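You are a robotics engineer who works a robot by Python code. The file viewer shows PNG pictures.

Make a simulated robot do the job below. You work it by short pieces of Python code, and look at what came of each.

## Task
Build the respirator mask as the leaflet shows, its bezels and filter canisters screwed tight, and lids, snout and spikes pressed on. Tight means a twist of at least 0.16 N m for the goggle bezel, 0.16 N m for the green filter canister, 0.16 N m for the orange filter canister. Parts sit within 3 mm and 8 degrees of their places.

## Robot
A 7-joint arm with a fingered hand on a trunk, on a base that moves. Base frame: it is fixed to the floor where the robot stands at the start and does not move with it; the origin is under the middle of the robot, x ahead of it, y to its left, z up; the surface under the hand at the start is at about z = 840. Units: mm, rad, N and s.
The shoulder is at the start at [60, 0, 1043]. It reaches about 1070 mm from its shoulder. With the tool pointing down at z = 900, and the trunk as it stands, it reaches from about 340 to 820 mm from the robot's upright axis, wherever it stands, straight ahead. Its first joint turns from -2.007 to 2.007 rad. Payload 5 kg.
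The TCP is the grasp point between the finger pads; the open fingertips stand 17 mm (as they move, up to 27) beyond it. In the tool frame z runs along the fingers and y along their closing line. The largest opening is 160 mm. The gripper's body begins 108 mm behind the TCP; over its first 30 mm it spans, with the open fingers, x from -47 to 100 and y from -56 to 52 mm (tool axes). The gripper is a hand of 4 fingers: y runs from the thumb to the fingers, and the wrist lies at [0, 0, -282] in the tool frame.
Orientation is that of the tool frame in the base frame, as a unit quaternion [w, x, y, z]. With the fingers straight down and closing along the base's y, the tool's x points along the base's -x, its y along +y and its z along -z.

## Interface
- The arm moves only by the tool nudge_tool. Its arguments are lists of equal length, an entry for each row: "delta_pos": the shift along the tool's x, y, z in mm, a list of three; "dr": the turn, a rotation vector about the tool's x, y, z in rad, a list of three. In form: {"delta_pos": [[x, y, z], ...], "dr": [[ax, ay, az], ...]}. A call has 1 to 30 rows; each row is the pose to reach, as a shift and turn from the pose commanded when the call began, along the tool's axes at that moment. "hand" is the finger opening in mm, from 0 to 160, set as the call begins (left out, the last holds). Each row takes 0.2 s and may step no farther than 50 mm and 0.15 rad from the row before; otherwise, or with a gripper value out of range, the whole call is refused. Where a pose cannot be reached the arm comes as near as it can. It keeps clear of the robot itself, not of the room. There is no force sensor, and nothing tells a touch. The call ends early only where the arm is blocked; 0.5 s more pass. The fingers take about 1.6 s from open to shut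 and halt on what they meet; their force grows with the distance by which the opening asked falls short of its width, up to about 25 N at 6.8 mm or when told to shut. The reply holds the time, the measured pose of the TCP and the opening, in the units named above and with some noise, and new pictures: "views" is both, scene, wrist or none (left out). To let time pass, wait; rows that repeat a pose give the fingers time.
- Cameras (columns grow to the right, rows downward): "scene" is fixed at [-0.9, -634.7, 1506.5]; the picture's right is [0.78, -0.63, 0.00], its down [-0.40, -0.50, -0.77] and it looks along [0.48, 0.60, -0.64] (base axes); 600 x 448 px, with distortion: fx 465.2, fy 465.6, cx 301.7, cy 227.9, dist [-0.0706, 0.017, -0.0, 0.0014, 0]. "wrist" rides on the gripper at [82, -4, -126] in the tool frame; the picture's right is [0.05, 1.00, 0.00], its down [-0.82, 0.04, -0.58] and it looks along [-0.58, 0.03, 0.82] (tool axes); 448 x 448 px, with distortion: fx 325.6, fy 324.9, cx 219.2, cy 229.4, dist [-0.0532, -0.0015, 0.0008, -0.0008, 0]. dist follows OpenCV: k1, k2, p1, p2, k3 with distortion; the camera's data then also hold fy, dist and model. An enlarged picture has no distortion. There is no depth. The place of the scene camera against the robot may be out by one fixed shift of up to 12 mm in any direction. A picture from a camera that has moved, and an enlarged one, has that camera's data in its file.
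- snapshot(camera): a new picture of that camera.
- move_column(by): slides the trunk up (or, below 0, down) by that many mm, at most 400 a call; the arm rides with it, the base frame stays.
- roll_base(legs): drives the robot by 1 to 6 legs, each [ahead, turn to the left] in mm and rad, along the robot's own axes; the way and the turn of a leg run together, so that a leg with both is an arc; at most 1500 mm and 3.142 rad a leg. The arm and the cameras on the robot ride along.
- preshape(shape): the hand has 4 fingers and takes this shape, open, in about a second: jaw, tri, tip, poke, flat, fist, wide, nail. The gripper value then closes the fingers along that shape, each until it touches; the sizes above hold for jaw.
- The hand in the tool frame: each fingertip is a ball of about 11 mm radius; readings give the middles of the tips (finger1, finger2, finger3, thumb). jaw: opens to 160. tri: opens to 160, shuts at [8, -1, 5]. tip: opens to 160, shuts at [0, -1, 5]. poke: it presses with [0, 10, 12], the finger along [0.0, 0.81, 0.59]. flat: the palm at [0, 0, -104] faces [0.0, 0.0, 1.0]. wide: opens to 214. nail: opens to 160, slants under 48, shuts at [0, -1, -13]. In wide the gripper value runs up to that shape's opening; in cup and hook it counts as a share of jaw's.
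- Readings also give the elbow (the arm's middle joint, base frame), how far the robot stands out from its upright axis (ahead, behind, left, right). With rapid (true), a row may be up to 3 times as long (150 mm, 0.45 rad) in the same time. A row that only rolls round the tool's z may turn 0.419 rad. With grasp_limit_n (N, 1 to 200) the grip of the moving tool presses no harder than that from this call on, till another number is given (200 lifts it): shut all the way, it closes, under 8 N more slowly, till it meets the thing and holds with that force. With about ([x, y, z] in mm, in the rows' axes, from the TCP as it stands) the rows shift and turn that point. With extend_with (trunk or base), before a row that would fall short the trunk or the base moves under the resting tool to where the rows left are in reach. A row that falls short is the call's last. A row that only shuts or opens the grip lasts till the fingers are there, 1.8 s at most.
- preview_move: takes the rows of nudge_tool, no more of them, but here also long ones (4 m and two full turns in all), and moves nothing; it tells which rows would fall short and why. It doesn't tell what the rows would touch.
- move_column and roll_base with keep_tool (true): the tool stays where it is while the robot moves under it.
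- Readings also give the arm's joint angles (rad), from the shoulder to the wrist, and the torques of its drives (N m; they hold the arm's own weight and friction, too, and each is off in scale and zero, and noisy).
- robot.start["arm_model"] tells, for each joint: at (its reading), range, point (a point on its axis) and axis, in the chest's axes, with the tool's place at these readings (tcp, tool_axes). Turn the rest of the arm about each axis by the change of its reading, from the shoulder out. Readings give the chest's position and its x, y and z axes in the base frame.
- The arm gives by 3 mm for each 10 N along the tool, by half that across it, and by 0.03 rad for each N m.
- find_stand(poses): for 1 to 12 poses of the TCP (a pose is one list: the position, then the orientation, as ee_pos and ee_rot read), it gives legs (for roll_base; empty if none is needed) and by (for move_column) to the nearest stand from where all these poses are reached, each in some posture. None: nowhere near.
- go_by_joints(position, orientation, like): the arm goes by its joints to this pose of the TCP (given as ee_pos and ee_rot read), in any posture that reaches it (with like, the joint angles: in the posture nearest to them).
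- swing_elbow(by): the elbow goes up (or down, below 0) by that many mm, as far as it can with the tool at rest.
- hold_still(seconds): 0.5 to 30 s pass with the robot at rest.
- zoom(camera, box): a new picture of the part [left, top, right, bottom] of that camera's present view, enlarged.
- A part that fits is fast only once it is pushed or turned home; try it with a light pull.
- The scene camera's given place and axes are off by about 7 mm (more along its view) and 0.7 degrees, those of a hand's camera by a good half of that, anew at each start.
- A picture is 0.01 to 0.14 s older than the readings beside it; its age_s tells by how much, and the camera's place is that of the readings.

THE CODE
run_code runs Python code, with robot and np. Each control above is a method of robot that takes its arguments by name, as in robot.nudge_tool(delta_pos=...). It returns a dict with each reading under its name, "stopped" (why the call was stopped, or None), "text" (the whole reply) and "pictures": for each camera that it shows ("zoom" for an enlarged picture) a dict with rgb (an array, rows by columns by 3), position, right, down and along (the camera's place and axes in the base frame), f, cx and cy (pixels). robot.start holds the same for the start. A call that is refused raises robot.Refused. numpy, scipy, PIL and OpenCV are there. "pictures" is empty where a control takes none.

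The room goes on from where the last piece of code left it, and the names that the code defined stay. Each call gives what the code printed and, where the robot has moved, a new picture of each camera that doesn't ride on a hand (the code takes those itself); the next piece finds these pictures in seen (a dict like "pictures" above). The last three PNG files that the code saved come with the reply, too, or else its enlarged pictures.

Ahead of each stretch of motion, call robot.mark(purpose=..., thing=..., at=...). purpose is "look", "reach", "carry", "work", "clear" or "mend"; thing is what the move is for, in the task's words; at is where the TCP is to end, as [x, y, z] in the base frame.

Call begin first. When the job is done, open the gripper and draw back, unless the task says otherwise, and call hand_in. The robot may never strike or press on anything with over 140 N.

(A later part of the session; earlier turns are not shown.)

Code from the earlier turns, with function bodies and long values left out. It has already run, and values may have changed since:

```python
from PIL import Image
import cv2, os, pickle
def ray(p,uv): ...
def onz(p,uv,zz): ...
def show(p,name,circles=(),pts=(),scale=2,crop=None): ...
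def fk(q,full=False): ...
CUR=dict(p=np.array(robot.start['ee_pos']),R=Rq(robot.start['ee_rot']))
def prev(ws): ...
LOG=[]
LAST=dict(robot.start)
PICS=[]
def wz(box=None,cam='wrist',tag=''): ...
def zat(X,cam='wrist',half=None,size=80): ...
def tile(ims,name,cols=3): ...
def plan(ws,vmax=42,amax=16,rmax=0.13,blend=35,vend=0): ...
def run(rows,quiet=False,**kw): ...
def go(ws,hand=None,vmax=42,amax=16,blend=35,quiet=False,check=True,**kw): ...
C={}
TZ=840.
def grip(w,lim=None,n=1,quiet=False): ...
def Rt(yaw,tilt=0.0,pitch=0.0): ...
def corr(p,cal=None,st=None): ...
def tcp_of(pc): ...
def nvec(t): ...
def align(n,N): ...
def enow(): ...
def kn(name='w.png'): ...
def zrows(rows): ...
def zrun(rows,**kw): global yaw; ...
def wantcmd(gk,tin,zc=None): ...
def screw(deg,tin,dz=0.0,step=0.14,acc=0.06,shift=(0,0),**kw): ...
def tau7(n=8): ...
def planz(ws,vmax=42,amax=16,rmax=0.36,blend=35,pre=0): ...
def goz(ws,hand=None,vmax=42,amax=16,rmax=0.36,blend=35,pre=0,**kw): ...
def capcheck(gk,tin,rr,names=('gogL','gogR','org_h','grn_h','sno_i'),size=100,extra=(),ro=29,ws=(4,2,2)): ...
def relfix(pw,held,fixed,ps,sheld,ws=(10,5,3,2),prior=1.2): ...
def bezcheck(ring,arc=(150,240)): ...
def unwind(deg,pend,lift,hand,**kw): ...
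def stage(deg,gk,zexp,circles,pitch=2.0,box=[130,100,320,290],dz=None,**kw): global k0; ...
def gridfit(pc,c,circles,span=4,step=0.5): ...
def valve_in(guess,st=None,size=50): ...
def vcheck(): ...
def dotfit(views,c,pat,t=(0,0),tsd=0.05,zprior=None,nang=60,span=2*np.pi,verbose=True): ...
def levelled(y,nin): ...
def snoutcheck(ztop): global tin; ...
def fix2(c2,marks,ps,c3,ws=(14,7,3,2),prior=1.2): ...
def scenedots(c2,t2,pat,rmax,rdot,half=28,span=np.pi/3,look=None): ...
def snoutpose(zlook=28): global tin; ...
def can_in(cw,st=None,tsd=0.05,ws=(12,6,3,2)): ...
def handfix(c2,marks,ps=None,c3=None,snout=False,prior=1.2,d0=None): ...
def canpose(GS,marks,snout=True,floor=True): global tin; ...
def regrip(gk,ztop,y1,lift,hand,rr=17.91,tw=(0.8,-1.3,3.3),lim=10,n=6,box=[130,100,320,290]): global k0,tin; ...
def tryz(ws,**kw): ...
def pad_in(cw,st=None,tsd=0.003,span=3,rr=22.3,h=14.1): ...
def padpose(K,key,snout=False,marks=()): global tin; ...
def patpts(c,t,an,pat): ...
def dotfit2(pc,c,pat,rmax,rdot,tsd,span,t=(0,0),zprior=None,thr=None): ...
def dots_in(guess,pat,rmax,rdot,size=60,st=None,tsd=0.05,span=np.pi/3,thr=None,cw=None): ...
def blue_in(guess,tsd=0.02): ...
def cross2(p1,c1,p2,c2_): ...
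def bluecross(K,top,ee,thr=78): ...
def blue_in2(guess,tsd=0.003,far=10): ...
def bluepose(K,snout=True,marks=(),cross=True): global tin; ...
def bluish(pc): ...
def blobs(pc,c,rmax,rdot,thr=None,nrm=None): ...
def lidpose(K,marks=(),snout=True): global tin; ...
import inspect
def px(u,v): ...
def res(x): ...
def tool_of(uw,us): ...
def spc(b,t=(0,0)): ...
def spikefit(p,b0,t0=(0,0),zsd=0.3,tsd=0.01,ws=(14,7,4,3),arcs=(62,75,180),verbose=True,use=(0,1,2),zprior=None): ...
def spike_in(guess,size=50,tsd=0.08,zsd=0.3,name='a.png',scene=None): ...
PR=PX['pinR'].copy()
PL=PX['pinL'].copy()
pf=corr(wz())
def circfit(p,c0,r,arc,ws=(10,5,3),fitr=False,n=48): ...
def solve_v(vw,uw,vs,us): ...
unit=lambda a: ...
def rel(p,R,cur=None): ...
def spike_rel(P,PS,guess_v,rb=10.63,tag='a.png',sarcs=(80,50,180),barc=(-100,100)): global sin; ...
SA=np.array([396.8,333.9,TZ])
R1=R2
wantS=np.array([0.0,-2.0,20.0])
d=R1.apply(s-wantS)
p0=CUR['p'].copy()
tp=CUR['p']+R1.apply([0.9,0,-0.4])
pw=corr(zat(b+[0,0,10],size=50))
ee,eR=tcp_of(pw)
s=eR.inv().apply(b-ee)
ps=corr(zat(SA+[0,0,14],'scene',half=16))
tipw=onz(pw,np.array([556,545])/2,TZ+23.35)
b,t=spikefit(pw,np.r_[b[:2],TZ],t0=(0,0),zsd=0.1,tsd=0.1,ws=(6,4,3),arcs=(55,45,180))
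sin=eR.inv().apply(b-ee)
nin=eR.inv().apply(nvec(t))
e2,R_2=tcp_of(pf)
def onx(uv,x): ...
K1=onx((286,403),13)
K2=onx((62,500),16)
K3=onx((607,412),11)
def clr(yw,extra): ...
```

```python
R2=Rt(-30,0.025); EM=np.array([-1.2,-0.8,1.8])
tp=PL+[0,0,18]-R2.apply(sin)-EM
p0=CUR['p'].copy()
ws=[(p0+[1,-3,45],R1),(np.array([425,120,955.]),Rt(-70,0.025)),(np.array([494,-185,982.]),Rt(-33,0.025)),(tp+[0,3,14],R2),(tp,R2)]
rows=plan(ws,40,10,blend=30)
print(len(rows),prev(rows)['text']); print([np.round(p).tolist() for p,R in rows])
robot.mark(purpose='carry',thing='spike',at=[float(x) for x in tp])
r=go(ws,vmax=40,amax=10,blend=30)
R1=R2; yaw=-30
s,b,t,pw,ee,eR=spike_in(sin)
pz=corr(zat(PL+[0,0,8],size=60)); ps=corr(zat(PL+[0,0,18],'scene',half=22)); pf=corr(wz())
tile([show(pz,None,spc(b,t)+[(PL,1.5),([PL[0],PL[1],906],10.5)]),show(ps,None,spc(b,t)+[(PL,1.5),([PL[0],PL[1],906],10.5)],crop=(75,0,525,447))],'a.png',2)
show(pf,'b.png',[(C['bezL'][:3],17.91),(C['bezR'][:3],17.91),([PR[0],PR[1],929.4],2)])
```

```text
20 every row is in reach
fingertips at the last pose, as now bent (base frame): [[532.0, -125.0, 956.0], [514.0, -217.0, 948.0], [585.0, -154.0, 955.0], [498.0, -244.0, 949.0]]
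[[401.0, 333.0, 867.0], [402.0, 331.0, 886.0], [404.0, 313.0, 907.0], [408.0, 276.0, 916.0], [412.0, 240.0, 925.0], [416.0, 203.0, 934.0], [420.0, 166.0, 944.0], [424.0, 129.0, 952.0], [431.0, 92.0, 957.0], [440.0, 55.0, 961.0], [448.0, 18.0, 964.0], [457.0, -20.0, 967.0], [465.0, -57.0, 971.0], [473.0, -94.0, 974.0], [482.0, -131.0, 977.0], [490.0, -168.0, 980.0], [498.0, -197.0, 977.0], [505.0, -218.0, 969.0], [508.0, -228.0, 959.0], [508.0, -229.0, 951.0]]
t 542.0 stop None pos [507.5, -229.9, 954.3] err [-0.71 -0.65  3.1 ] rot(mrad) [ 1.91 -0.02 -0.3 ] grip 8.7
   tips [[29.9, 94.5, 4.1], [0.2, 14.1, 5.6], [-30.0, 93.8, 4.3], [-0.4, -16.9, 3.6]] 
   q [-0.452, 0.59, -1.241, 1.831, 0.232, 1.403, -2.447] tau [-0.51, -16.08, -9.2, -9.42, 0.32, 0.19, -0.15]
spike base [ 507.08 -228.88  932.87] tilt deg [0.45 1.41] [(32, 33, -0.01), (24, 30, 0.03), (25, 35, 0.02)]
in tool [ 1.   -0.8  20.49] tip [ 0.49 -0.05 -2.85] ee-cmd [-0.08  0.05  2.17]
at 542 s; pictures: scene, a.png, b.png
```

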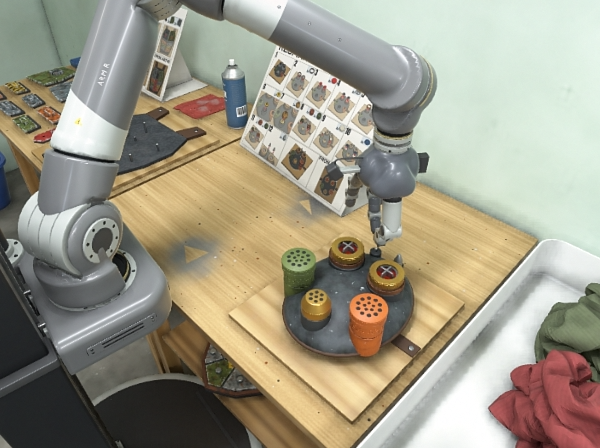

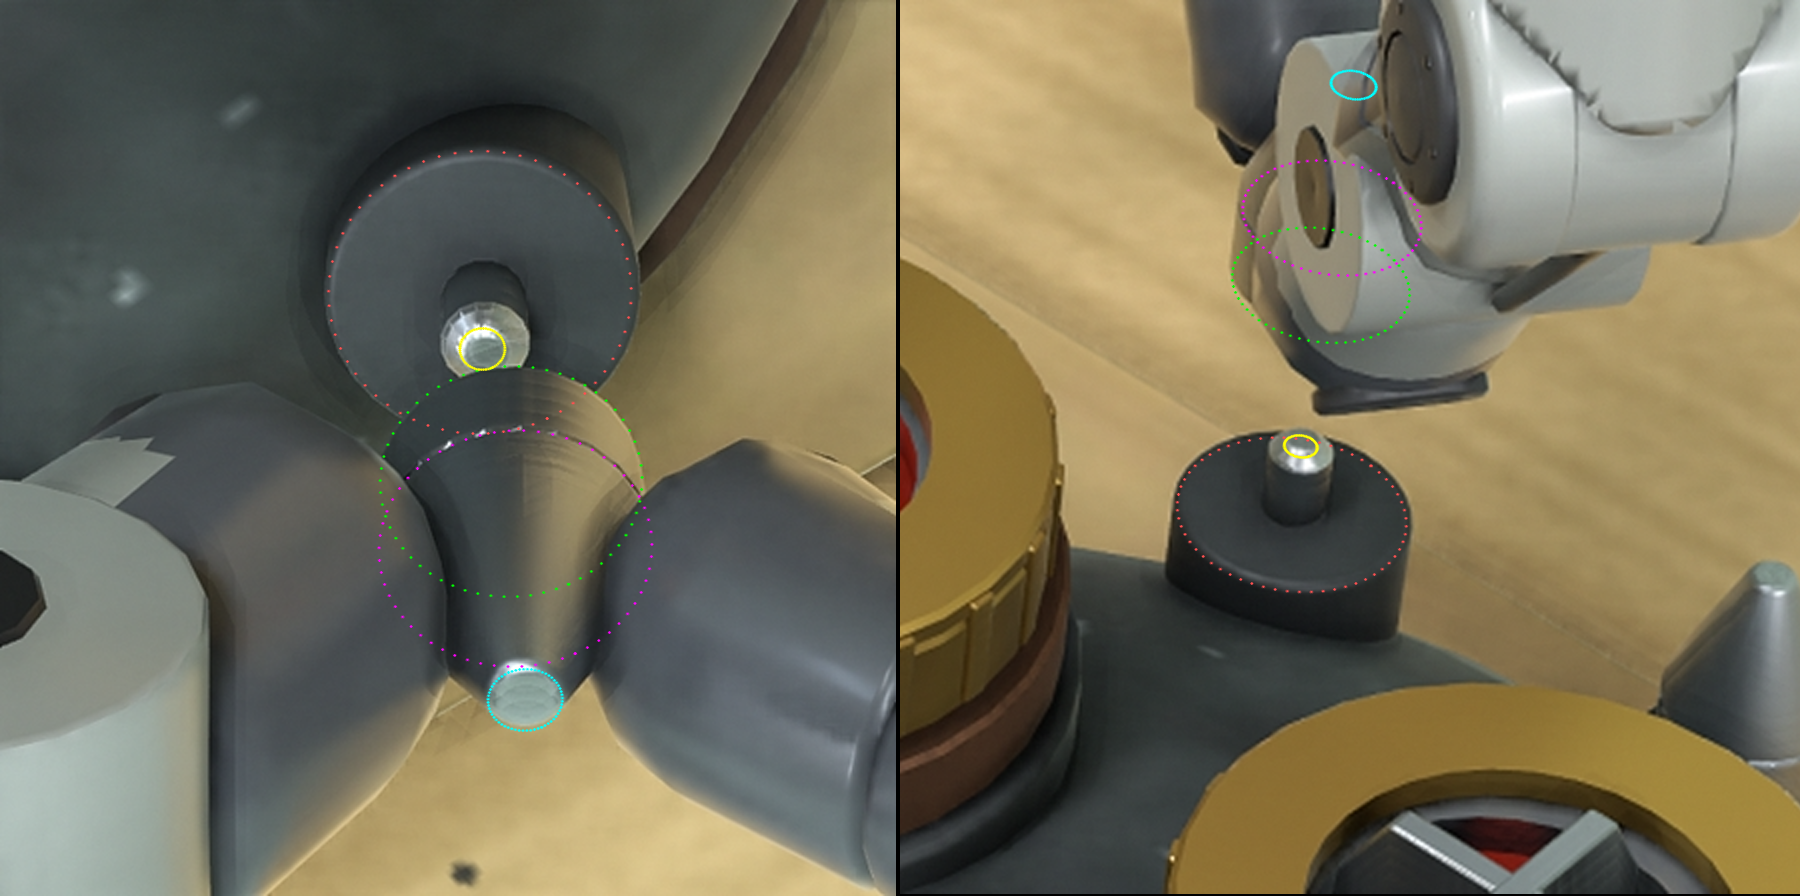

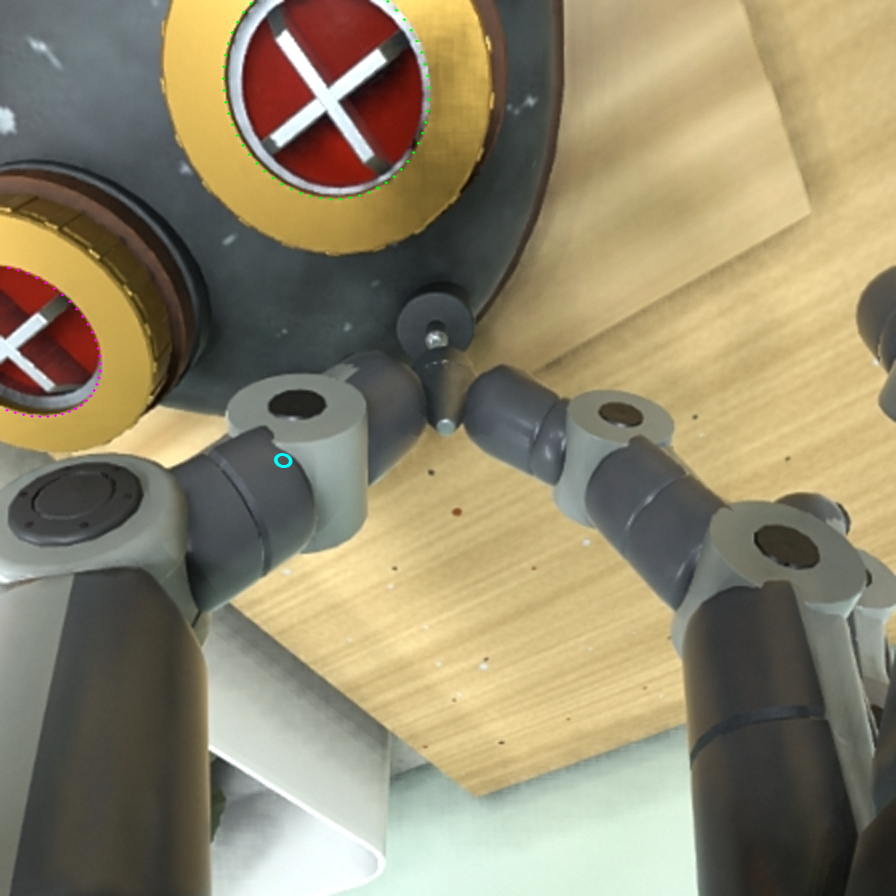

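```python
Pw=onz(pz,np.array([483,350])/2-0.25,PL[2])
ct,rt,q=circfit(pz,Pw,1.5,(-180,180),ws=(3,2),fitr=True); print('top',ct,rt,q)
cc,rc,q=circfit(pz,np.r_[Pw[:2],912.8],2.96,(-120,120),ws=(5,3),fitr=True); print('chamfer',cc,rc,q)
cb,rb,q=circfit(pz,np.r_[Pw[:2],906],10.63,(-115,115),ws=(5,3),fitr=True); print('boss',cb,rb,q)
ct=np.r_[0.5*(ct[:2]+cc[:2]),PL[2]]; BOFF=ct-cb; RB=rb
v=b-ct; print('v',v)
D=align(nvec(t*0.8),[0,0,1.])
d=np.array([0,0,1.8])-v
arm=b-ee; d_t=d+arm-D.apply(arm); print(d,d_t)
tp=CUR['p']+d_t*[0.8,0.8,1]; Rn=D*R1
robot.mark(purpose='carry',thing='spike',at=[float(x) for x in tp])
p0=CUR['p'].copy()
r=run([(p0+(tp-p0)*f,Rn) for f in (0.3,0.7,0.92,1.0)])
R1=Rn
def spike_rel2(guess_v,barc=(-95,95),ws=(14,8,4,3)):
    s,b,t,pw,ee,eR=spike_in(sin)
    pz=corr(zat(PL+[0,0,3],size=55))
    g=b-guess_v-BOFF; g[2]=906
    cb,_,q=circfit(pz,g,RB,barc,ws=ws); print('boss',cb,q)
    ct=cb+BOFF; v=b-ct; print('v',v)
    ps=corr(zat(PL+[0,0,6],'scene',half=19))
    tile([show(pz,None,spc(b,t)+[(ct,1.5),(cb,RB)]),show(ps,None,spc(PL+v,t)+[(PL,1.5)],crop=(75,0,525,447))],'a.png',2)
    return v,b,t,ee,eR
v,b,t,ee,eR=spike_rel2(np.array([0,0,1.8]))
```

```text
top [ 506.09 -229.66  914.45] 1.5441057057856407 (33, 46)
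chamfer [ 506.41 -229.9   912.8 ] 3.0064261969870762 (42, 44)
boss [ 506.48 -230.04  906.  ] 10.767394745576755 (41, 46)
v [ 0.83  0.9  18.42]
[ -0.83  -0.9  -16.62] [ -1.23  -0.77 -16.6 ]
t 543.1 stop None pos [506.2, -231.3, 937.7] err [-1.02 -1.43  3.11] rot(mrad) [ 5.41  1.77 -0.46] grip 8.7
   tips [[29.9, 94.5, 4.1], [0.2, 14.1, 5.6], [-30.0, 93.8, 4.3], [-0.4, -16.9, 3.6]] 
   q [-0.447, 0.593, -1.223, 1.873, 0.286, 1.332, -2.449] tau [0.28, -15.49, -8.75, -8.68, 0.3, 0.26, -0.19]
spike base [ 506.98 -229.37  915.46] tilt deg [-0.34  0.67] [(34, 34, -0.01), (22, 32, 0.02), (26, 36, -0.01)]
in tool [ 1.03 -0.9  20.5 ] tip [ 0.47  0.06 -2.83] ee-cmd [0.49 0.4  1.39]
boss [ 507.68 -229.43  906.  ] (37, 45)
v [-0.47 -0.2   1.01]
at 543 s; pictures: scene, a.png
```

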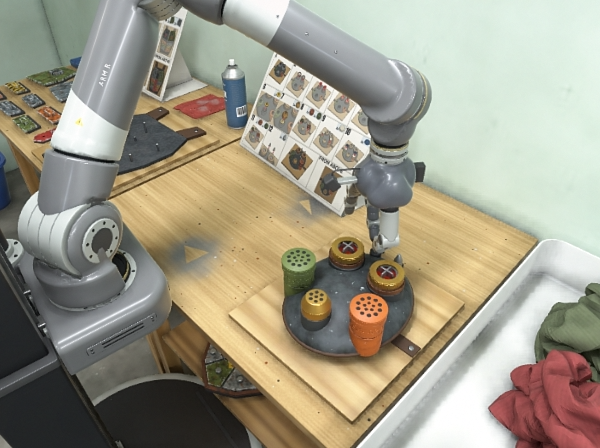

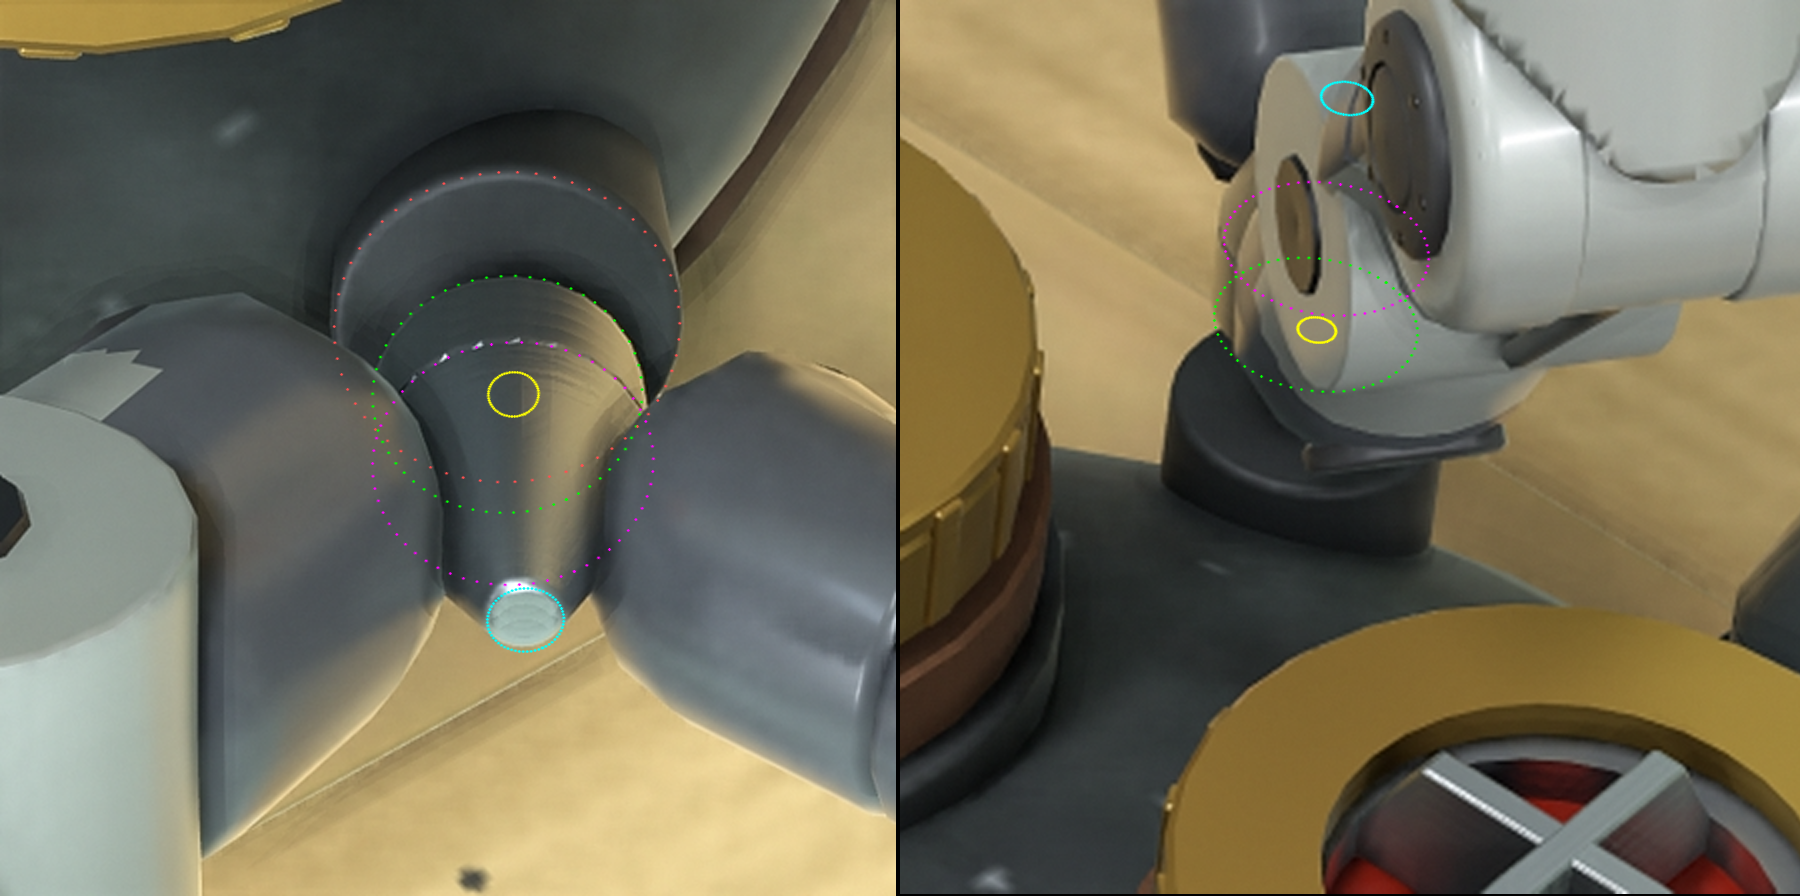

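```python
p0=CUR['p'].copy(); tp=p0+[0.25,0.1,-6.5]
robot.mark(purpose='work',thing='spike',at=[float(x) for x in tp])
r=run([(p0+(tp-p0)*f,R1) for f in (0.25,0.5,0.75,1.0)])
v,b,t,ee,eR=spike_rel2(np.array([0,0,-5.0]),barc=(-80,80),ws=(8,4,3))
```

```text
t 544.6 stop None pos [507.1, -229.7, 931.3] err [-0.37  0.07  3.21] rot(mrad) [ 2.96  0.36 -0.51] grip 8.6
   tips [[29.9, 94.5, 4.1], [0.2, 14.1, 5.6], [-30.0, 93.8, 4.3], [-0.4, -16.9, 3.6]] 
   q [-0.443, 0.599, -1.213, 1.881, 0.3, 1.314, -2.447] tau [-0.11, -15.89, -8.08, -8.41, 0.37, 0.59, -0.2]
spike base [ 506.66 -229.59  908.84] tilt deg [-2.06 -1.34] [(36, 36, -0.03), (13, 35, 0.24), (23, 35, -0.01)]
in tool [ 0.41 -1.17 20.45] tip [ 0.9   0.03 -2.86] ee-cmd [-0.51  0.6   1.23]
boss [ 506.43 -229.94  906.  ] (32, 42)
v [ 0.47  0.09 -5.61]
at 545 s; pictures: scene, a.png
```

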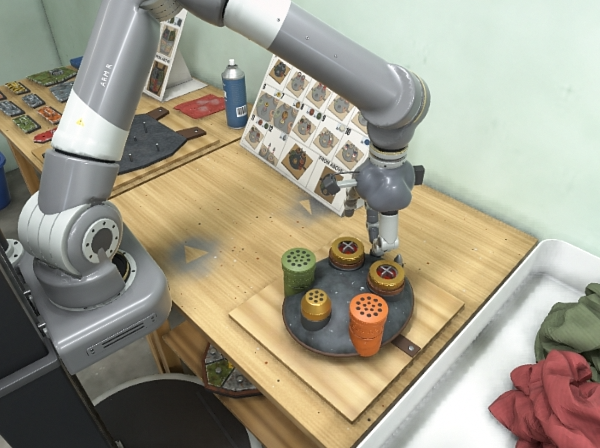

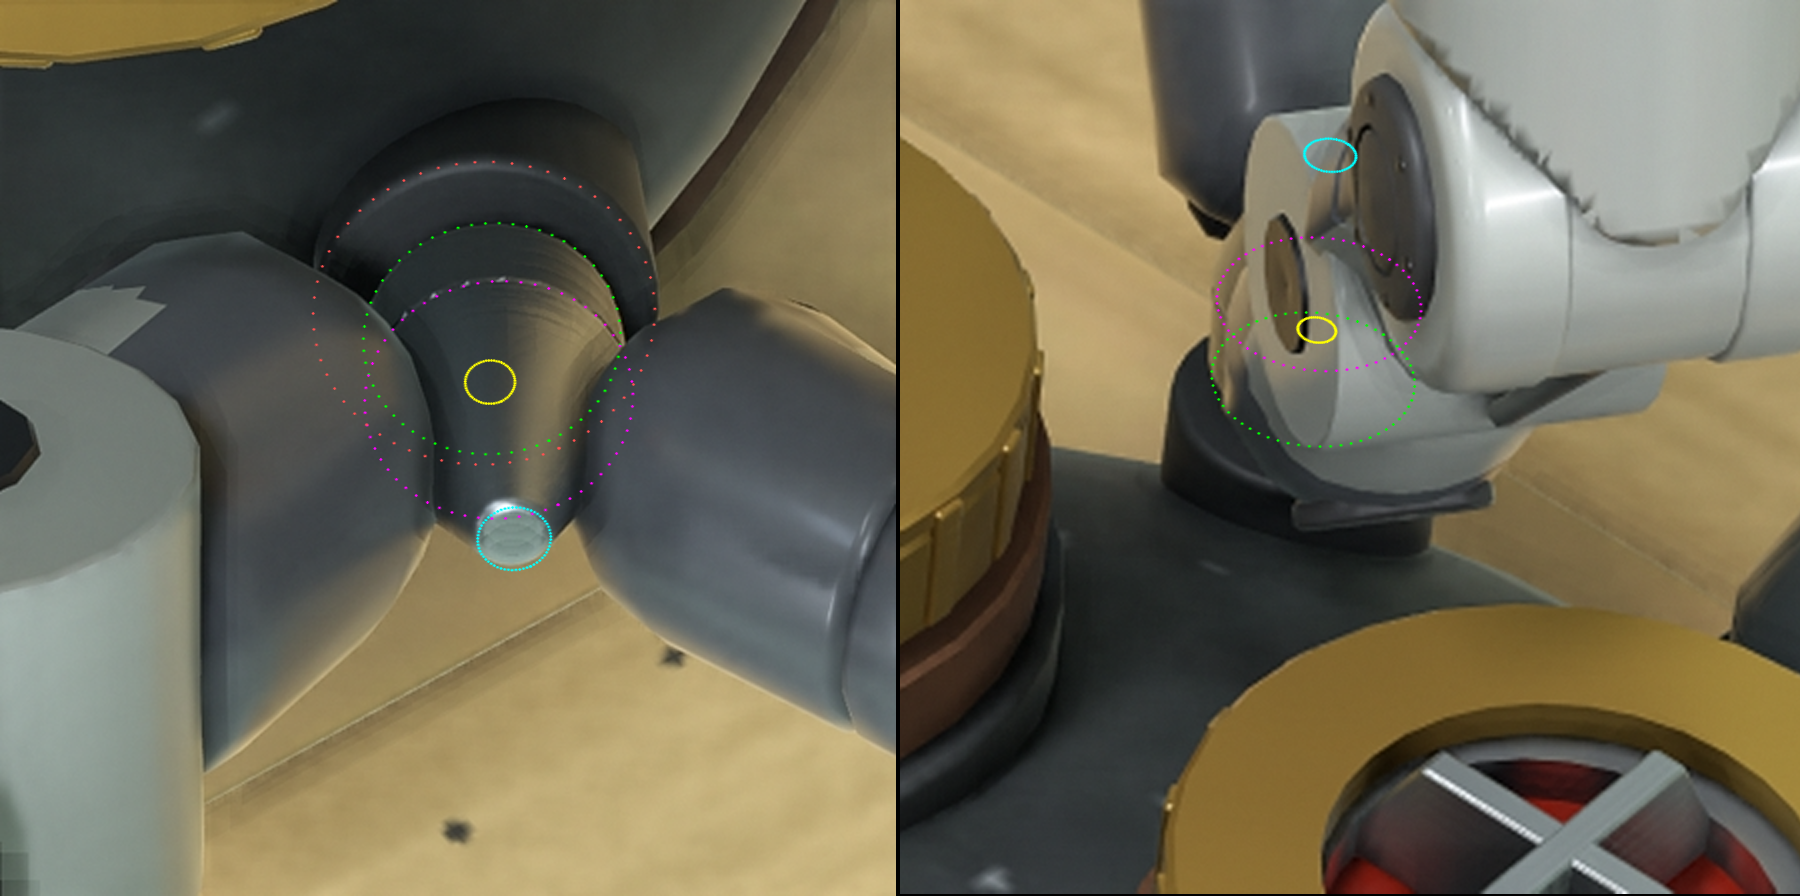

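```python
p0=CUR['p'].copy(); sh=R1.apply([-0.55,-0.25,0]); sh[2]=0; tp=p0+sh+[0,0,-11.0]
robot.mark(purpose='work',thing='spike',at=[float(x) for x in tp])
r=run([(p0+sh+np.array([0,0,-11.0])*f,R1) for f in (0.12,0.3,0.5,0.7,0.87,1.0)],hand=0.0,grasp_limit_n=14)
v,b,t,ee,eR=spike_rel2(np.array([0,0,-8.4]),barc=(-75,75),ws=(8,4,3))
```

```text
t 546.1 stop None pos [506.0, -229.5, 925.9] err [-1.82  0.76  8.81] rot(mrad) [ 2.44 -1.58 -0.54] grip 9.3
   tips [[30.0, 93.6, 3.9], [0.2, 14.1, 5.6], [-29.9, 95.0, 5.3], [-0.5, -15.5, 2.8]] 
   q [-0.431, 0.602, -1.203, 1.885, 0.314, 1.3, -2.45] tau [1.04, -11.85, -5.52, -3.13, -0.52, 0.27, -0.18]
spike base [ 507.95 -231.3   904.41] tilt deg [-0.91 -0.41] [(28, 35, -0.03), (19, 34, 0.07), (16, 28, -0.0)]
in tool [ 0.05 -0.55 20.51] tip [-0.13  0.47 -2.82] ee-cmd [-0.29 -0.96  7.83]
boss [ 507.37 -231.45  906.  ] (25, 38)
v [  0.81  -0.12 -10.04]
at 546 s; pictures: scene, a.png
```

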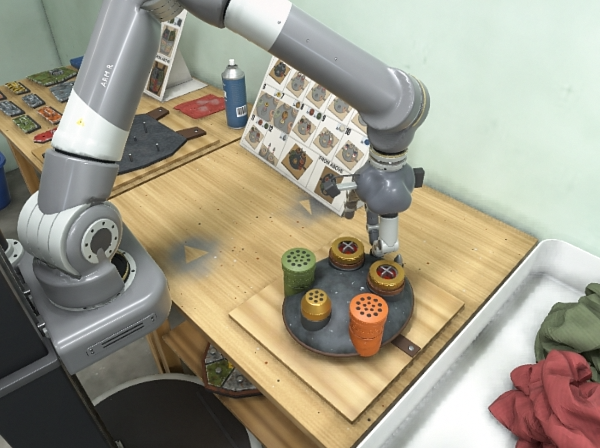

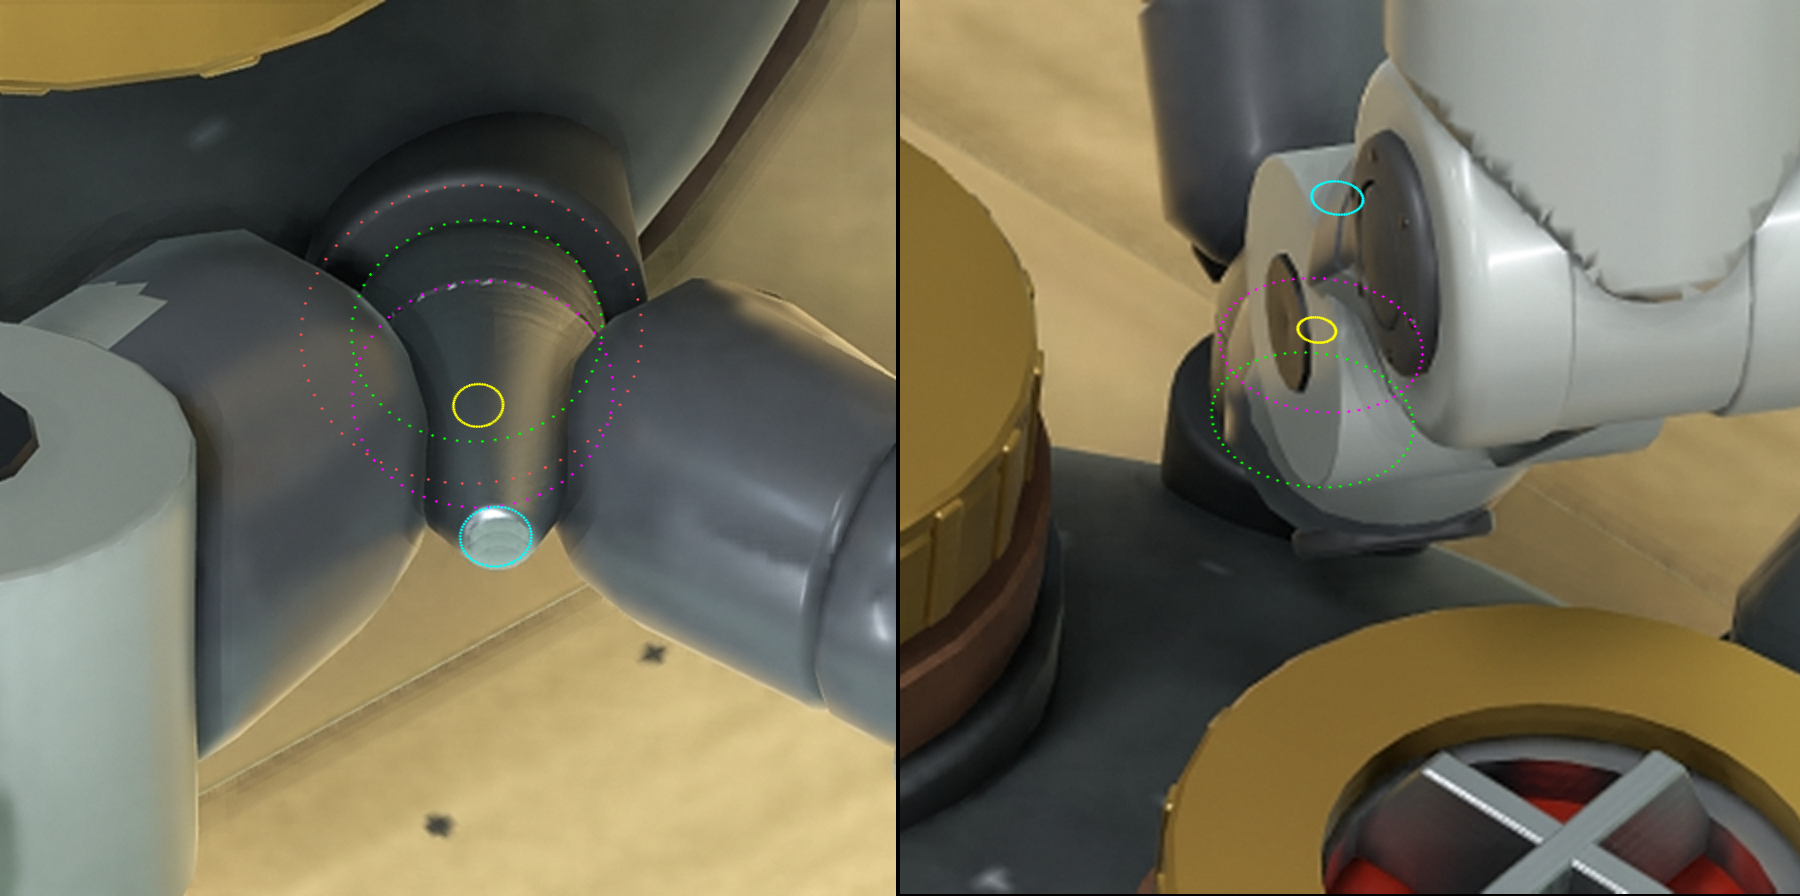

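```python
p0=CUR['p'].copy(); tp=p0+[0,0,9.3]
robot.mark(purpose='work',thing='spike',at=[float(x) for x in tp])
r=run([(p0+(tp-p0)*f,R1) for f in (0.35,0.7,1.0)])
v,b,t,ee,eR=spike_rel2(np.array([0,0,-8.4]),barc=(-75,75),ws=(8,4,3))
```

```text
t 546.9 stop None pos [506.1, -230.4, 927.6] err [-1.72 -0.14  1.21] rot(mrad) [2.93 0.33 1.42] grip 9.5
   tips [[30.0, 93.6, 3.9], [0.9, 12.5, 5.2], [-29.9, 95.0, 5.3], [-0.5, -16.2, 2.7]] 
   q [-0.445, 0.606, -1.22, 1.887, 0.312, 1.311, -2.457] tau [-1.19, -16.52, -8.71, -7.93, -0.45, 1.12, -0.1]
spike base [ 506.31 -230.51  906.88] tilt deg [-1.36 -1.08] [(27, 35, -0.03), (30, 35, 0.04), (15, 26, -0.02)]
in tool [ 0.26 -0.96 20.49] tip [ 0.46  0.01 -2.84] ee-cmd [-1.47  0.11  1.  ]
boss [ 506.4  -231.31  906.  ] (32, 42)
v [ 0.14  0.54 -7.57]
at 547 s; pictures: scene, a.png
```

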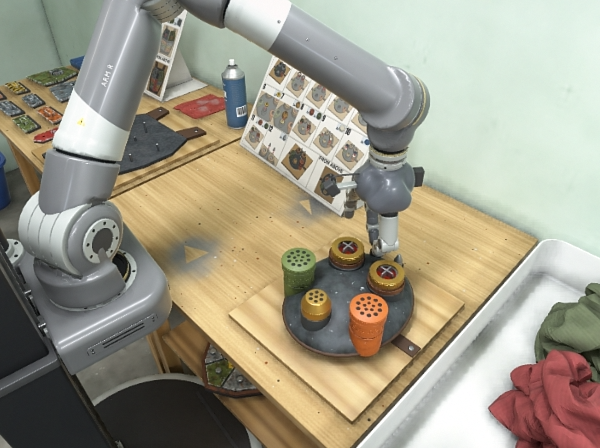

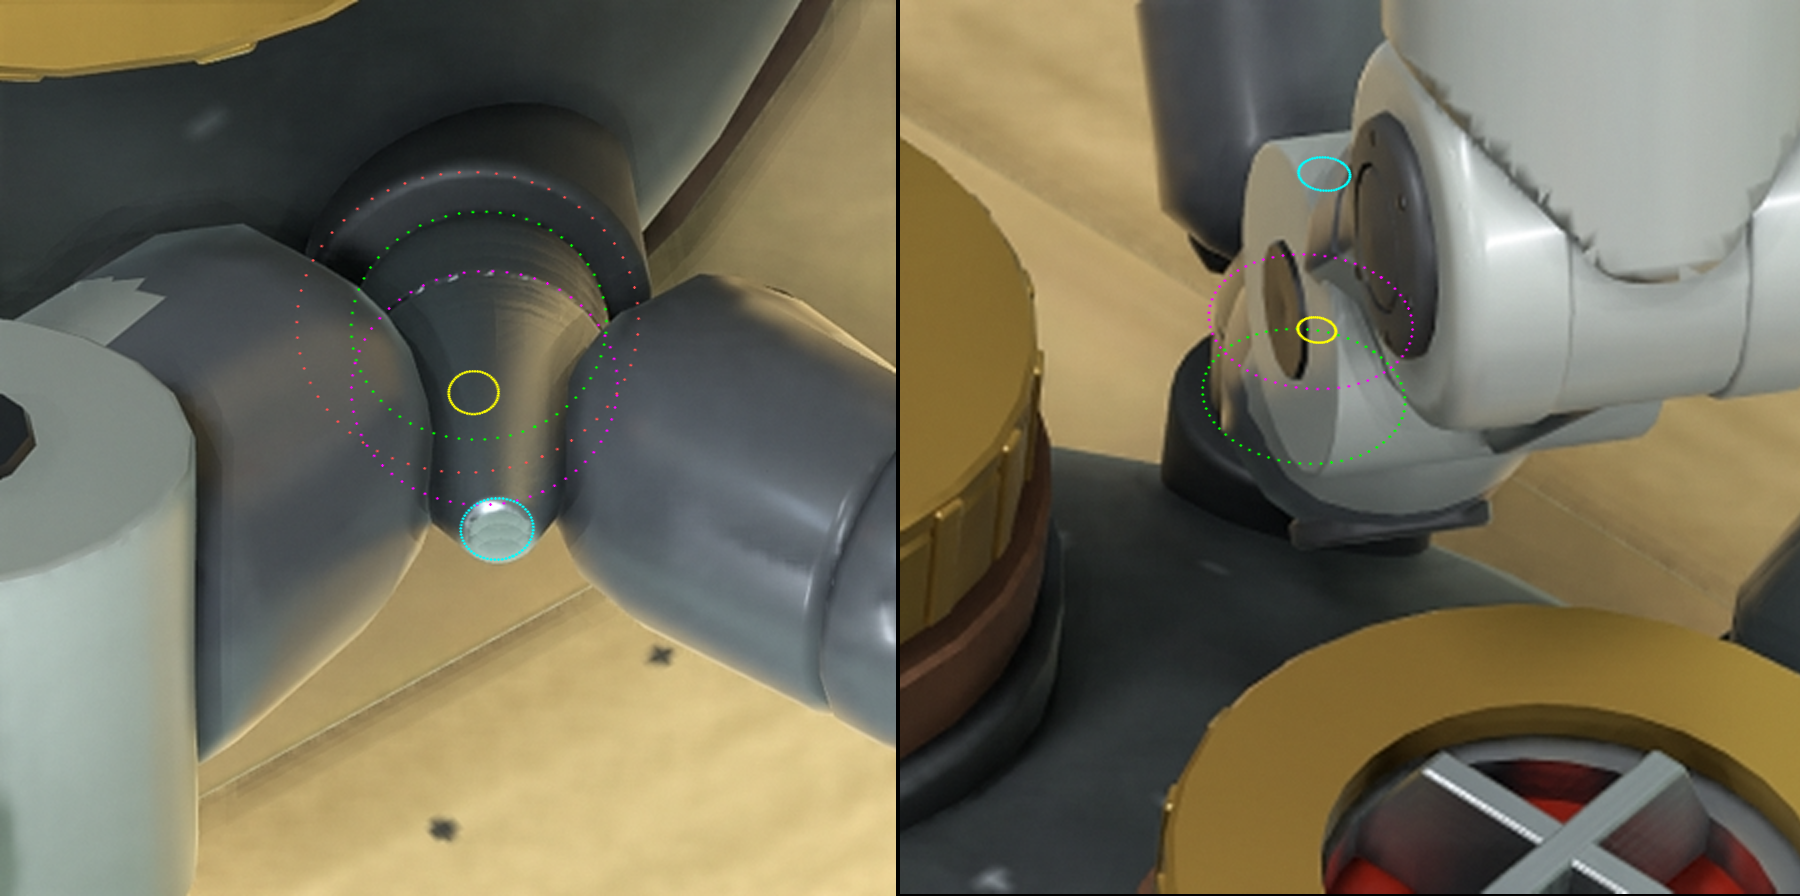

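```python
p0=CUR['p'].copy()
robot.mark(purpose='clear',thing='spike',at=[float(x) for x in p0+[0,0,70]])
r=grip(28,8,n=2)
pz=corr(zat(PL+[0,0,3],size=55)); ps=corr(zat(PL+[0,0,6],'scene',half=19))
tile([show(pz,None),show(ps,None,crop=(75,0,525,447))],'a.png',2)
R2=Rt(-30,0.0)
tp=np.array([420,-130,1075.])
ws=[(p0+[0,0,75],R1),(tp,R2)]
rows=plan(ws,36,12,blend=35)
print(len(rows),prev(rows)['text']); print([np.round(p).tolist() for p,R in rows])
```

```text
t 548.5 stop None pos [504.8, -229.4, 928.8] err [-3.02  0.86  2.41] rot(mrad) [2.93 0.33 1.42] grip 29.2
   tips [[29.8, 124.3, -13.9], [0.1, 23.3, 6.0], [-29.6, 123.4, -13.2], [0.1, -27.2, 3.3]] 
   q [-0.447, 0.606, -1.22, 1.887, 0.311, 1.314, -2.456] tau [-0.42, -15.06, -9.14, -9.03, 0.19, 0.32, -0.23]
9 every row is in reach
fingertips at the last pose, as now bent (base frame): [[454.0, -8.0, 1092.0], [430.0, -110.0, 1072.0], [506.0, -39.0, 1091.0], [405.0, -154.0, 1074.0]]
[[508.0, -230.0, 938.0], [508.0, -230.0, 960.0], [504.0, -226.0, 993.0], [489.0, -209.0, 1017.0], [470.0, -187.0, 1033.0], [451.0, -165.0, 1049.0], [435.0, -148.0, 1062.0], [425.0, -136.0, 1071.0], [420.0, -130.0, 1075.0]]
at 549 s; pictures: scene, a.png
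```

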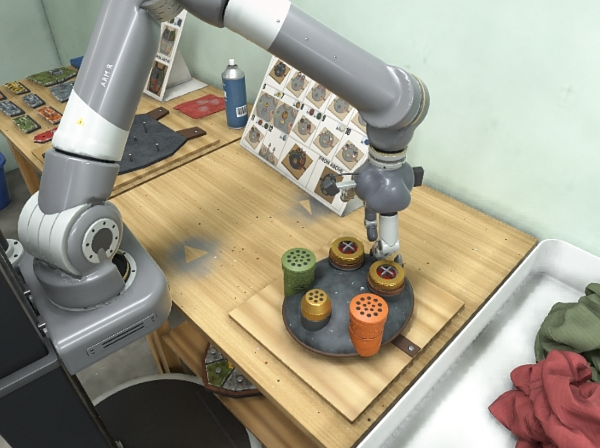

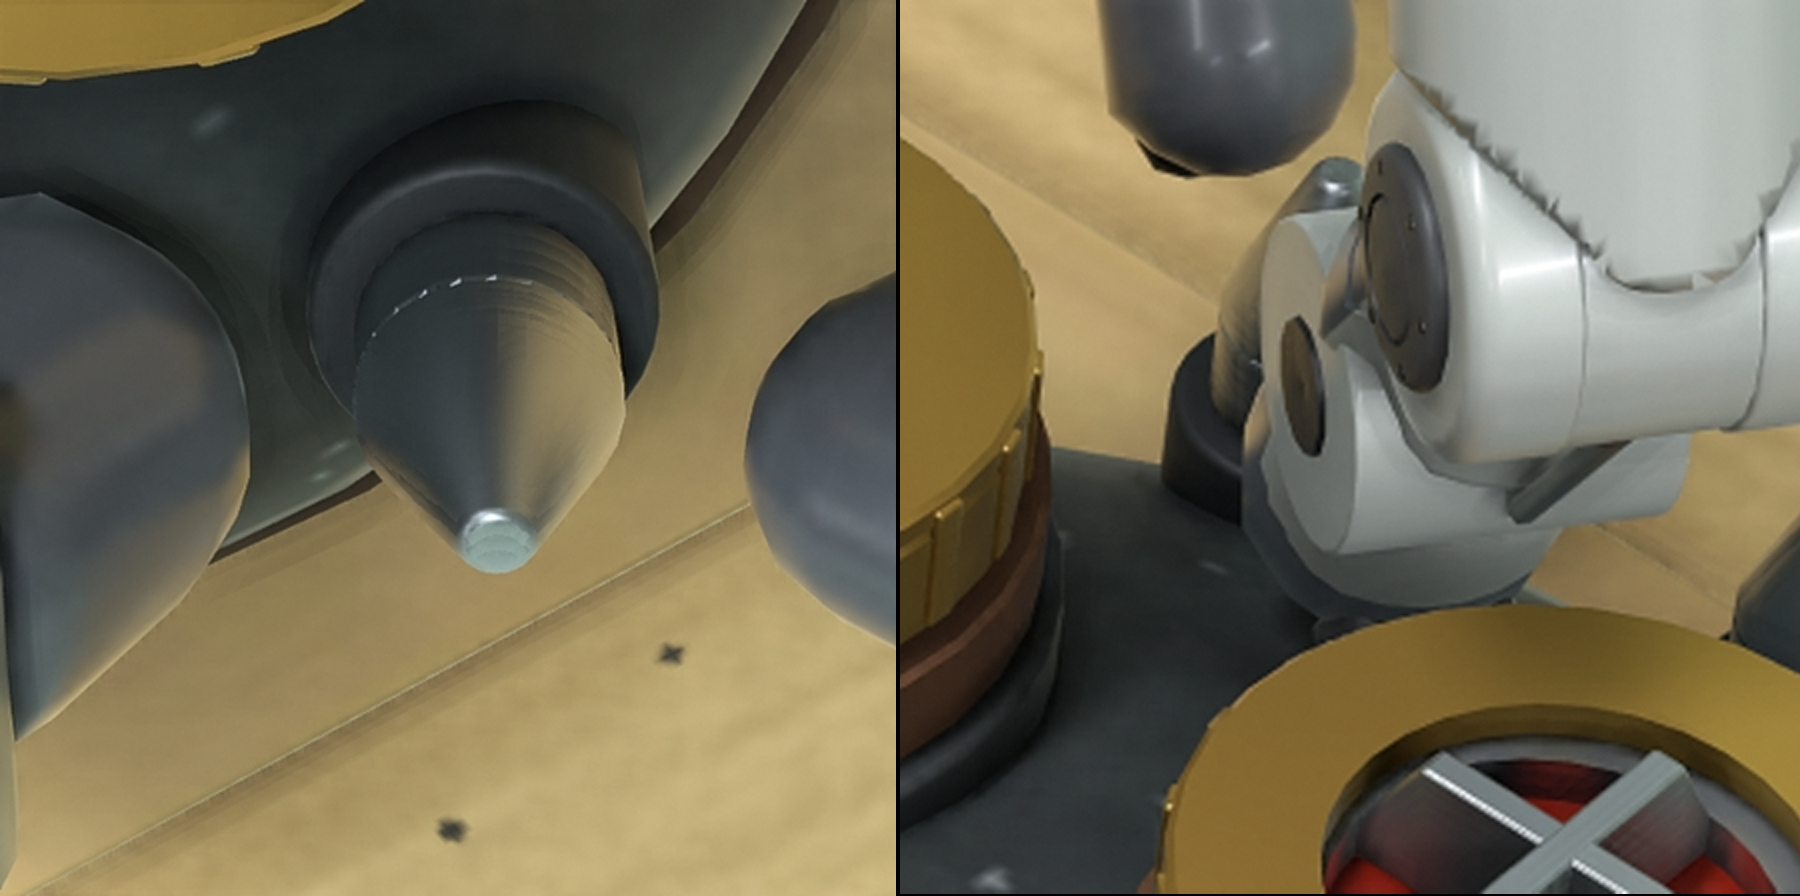

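```python
pfull=wz()
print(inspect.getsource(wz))
print(type(PICS),len(PICS))
PP=PICS if isinstance(PICS,list) else list(PICS.values())
fulls={}
for p in PP[-80:]:
    if p.get('cam')=='wrist' and p.get('dist') is not None and abs(p['f']-325.6)<1: fulls.setdefault(p['stop'],[]).append(p)
print({k:(len(v),np.round(v[0]['cmd'],2).tolist()) for k,v in fulls.items()})
def avg(k): return np.mean([cv2.cvtColor(p['rgb'],cv2.COLOR_RGB2GRAY).astype(np.float32) for p in fulls[k]],0)
ks=sorted(fulls)[-5:]
ref=ks[-1]; pr=corr(fulls[ref][0]); A0=avg(ref)
Image.fromarray(np.hstack([cv2.resize(fulls[k][0]['rgb'],None,fx=2,fy=2) for k in ks[-2:]])).save('a.png')
```

```text
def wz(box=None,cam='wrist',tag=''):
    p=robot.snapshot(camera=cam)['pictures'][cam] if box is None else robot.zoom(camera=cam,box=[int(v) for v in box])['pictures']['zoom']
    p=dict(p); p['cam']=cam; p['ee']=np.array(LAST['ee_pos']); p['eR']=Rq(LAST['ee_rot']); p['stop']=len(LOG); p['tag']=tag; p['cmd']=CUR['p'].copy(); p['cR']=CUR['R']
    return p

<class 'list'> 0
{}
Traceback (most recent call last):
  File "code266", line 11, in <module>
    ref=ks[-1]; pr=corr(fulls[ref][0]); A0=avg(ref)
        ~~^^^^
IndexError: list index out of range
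at 549 s; pictures: none, as the robot has not moved
```

```python
def fkp(q):
    o=fk(np.array(q)); return np.array(o[0]),o[1]
def Jac(q):
    q=np.array(q); p0,R0_=fkp(q); J=np.zeros((3,7))
    for i in range(7):
        dq=np.zeros(7); dq[i]=1e-4; J[:,i]=(fkp(q+dq)[0]-p0)/1e-4/1000
    return J
for i in range(len(LOG)-22,len(LOG)):
    d=LOG[i]; print(i,d['t'],d['ee_pos'],np.round(fkp(d['joint angles'])[0],1),d['grip_width'],d['joint torques'],d['chest position'][2])
def force(i,j):
    J=Jac(LOG[i]['joint angles']); dt=np.array(LOG[i]['joint torques'])-np.array(LOG[j]['joint torques'])
    W=np.array([1,1,1,1,2,2,2.]); return np.linalg.lstsq(J.T*W[:,None],dt*W,rcond=None)[0]
n=len(LOG)
print('spike2 press',force(n-3,n-1),'pull',force(n-2,n-1),'insert',force(n-4,n-1),'hover',force(n-5,n-1))
```

```text
218 511.5 [366.4, -347.0, 960.8] [ 365.5 -345.9  -83.6] 41.8 [-0.14, -14.89, -12.88, -10.11, 0.41, 0.01, -0.18] 1043.9
219 512.9 [365.8, -347.3, 959.9] [ 366.2 -346.3  -82.7] 76.7 [-0.42, -14.42, -11.12, -8.58, 0.19, 0.17, -0.26] 1044.0
220 515.7 [631.9, -210.8, 905.2] [ 632.  -210.1 -137.6] 76.6 [0.01, -23.61, -15.85, -4.91, 0.27, 0.04, -0.23] 1042.5
221 516.6 [631.7, -210.9, 905.6] [ 632.2 -210.7 -136.7] 159.7 [-0.34, -23.71, -15.63, -5.29, 0.15, 0.1, -0.17] 1042.5
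222 518.5 [631.3, -213.0, 860.3] [ 631.8 -212.4 -184.1] 52.7 [-0.77, -24.27, -15.82, -4.3, 0.23, 0.05, -0.25] 1044.3
223 521.6 [631.1, -212.9, 861.7] [ 630.7 -212.2 -183.8] 9.0 [0.57, -24.02, -15.45, -4.31, 0.18, 0.12, -0.21] 1044.3
224 522.4 [631.6, -213.5, 866.5] [ 630.1 -212.8 -178.6] 9.0 [0.13, -23.78, -15.17, -5.05, 0.15, 0.18, -0.17] 1044.3
225 524.8 [513.8, -282.8, 952.8] [ 513.  -282.3  -91.5] 8.9 [-0.26, -19.3, -15.23, -6.54, 0.06, 0.03, -0.17] 1043.7
226 525.8 [512.9, -281.4, 938.4] [ 512.8 -281.1 -105.2] 8.9 [0.07, -18.7, -14.19, -6.97, 0.15, 0.19, -0.18] 1043.7
227 527.1 [514.0, -281.0, 931.6] [ 513.9 -281.  -111. ] 8.6 [-0.38, -19.42, -14.63, -6.68, 0.12, 0.08, -0.28] 1043.4
228 528.5 [513.4, -282.4, 927.5] [ 514.3 -281.5 -116.4] 9.8 [-0.84, -15.21, -8.38, -2.91, -0.01, 0.24, -0.18] 1043.1
229 529.4 [513.1, -280.9, 928.4] [ 513.5 -281.  -113.8] 9.3 [-0.86, -20.37, -15.77, -6.98, 0.34, 0.29, -0.15] 1043.9
230 530.3 [514.3, -280.1, 928.5] [ 514.7 -279.2 -114.6] 23.9 [0.37, -18.85, -14.64, -5.93, 0.14, 0.1, -0.15] 1044.2
231 534.6 [397.8, 337.2, 867.8] [ 395.8  337.8 -174.5] 31.6 [-0.54, -19.31, -16.2, -2.65, 0.23, 0.07, -0.23] 1043.4
232 535.4 [397.5, 331.9, 858.8] [ 396.3  332.2 -181.8] 31.6 [-0.13, -19.35, -15.12, -2.4, 0.09, 0.13, -0.23] 1042.2
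233 537.5 [398.1, 333.6, 861.9] [ 396.8  334.1 -181.5] 8.8 [-0.07, -18.51, -15.97, -2.17, 0.1, 0.15, -0.26] 1042.2
234 542.0 [507.5, -229.9, 954.3] [ 506.6 -229.8  -89.8] 8.7 [-0.51, -16.08, -9.2, -9.42, 0.32, 0.19, -0.15] 1044.9
235 543.1 [506.2, -231.3, 937.7] [ 505.4 -229.5 -107.6] 8.7 [0.28, -15.49, -8.75, -8.68, 0.3, 0.26, -0.19] 1044.9
236 544.6 [507.1, -229.7, 931.3] [ 505.9 -228.9 -114. ] 8.6 [-0.11, -15.89, -8.08, -8.41, 0.37, 0.59, -0.2] 1044.9
237 546.1 [506.0, -229.5, 925.9] [ 506.3 -231.2 -118.3] 9.3 [1.04, -11.85, -5.52, -3.13, -0.52, 0.27, -0.18] 1045.1
238 546.9 [506.1, -230.4, 927.6] [ 504.6 -229.8 -116.3] 9.5 [-1.19, -16.52, -8.71, -7.93, -0.45, 1.12, -0.1] 1044.5
239 548.5 [504.8, -229.4, 928.8] [ 504.7 -228.3 -116.3] 29.2 [-0.42, -15.06, -9.14, -9.03, 0.19, 0.32, -0.23] 1044.8
spike2 press [ -3.19   0.32 -13.21] pull [-4.25  3.55  4.05] insert [-0.56  1.32  0.22] hover [-0.06 -0.15 -0.3 ]
at 549 s; pictures: none, as the robot has not moved
```

```python
p0=CUR['p'].copy()
robot.mark(purpose='mend',thing='spike',at=[float(x) for x in p0+[0,0,-9.5]])
r=grip(0,14,n=1)
base=len(LOG)-2
r=run([(p0+np.array([0.3,-0.3,-9.5])*f,R1) for f in (0.2,0.45,0.7,0.9,1.0)])
print('press',force(len(LOG)-1,base))
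pA=corr(zat(PL+[0,0,3],size=55)); sA=corr(zat(PL+[0,0,6],'scene',half=19))
robot.mark(purpose='work',thing='spike',at=[float(x) for x in p0+[0,0,2]])
r=run([(p0+np.array([0.3,-0.3,z]),R1) for z in (-5.5,-1.5,1.0,1.8)])
print('pull',force(len(LOG)-1,base))
pB=corr(zat(PL+[0,0,3],size=55)); sB=corr(zat(PL+[0,0,6],'scene',half=19))
tile([show(pA,None),show(pB,None)],'a.png',2)
tile([show(sA,None,crop=(75,0,525,447)),show(sB,None,crop=(75,0,525,447))],'b.png',2)
```

```text
t 550.0 stop None pos [504.9, -229.3, 928.7] err [-2.92  0.96  2.31] rot(mrad) [2.93 0.33 1.42] grip 8.3
   tips [[29.5, 118.4, -10.4], [0.5, 12.4, 5.7], [-30.1, 119.3, -11.0], [-0.4, -16.8, 3.9]] 
   q [-0.447, 0.606, -1.22, 1.887, 0.311, 1.314, -2.456] tau [-0.35, -15.3, -9.14, -9.6, 0.29, 0.07, -0.16]
t 551.3 stop None pos [506.0, -230.4, 926.1] err [-2.12  0.16  9.21] rot(mrad) [ 4.37 -2.09 -0.51] grip 9.4
   tips [[30.6, 95.2, 4.1], [-0.6, 13.4, 5.3], [-30.3, 93.4, 4.7], [-0.1, -15.1, 3.1]] 
   q [-0.435, 0.611, -1.21, 1.883, 0.318, 1.311, -2.457] tau [-0.09, -10.58, -5.45, -7.81, 0.91, -1.11, -0.07]
press [  7.41  -4.3  -17.  ]
t 552.3 stop None pos [505.1, -229.7, 928.8] err [-3.02  0.86  0.61] rot(mrad) [ 6.47  5.65 -2.35] grip 8.5
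   tips [[30.6, 95.2, 4.1], [-0.3, 13.0, 5.7], [-30.3, 93.4, 4.7], [-0.1, -16.5, 2.4]] 
   q [-0.436, 0.604, -1.21, 1.88, 0.302, 1.319, -2.45] tau [0.78, -17.16, -11.08, -13.19, 0.75, -0.69, -0.19]
pull [ 4.47 -3.91  5.59]
at 552 s; pictures: scene, a.png, b.png
```

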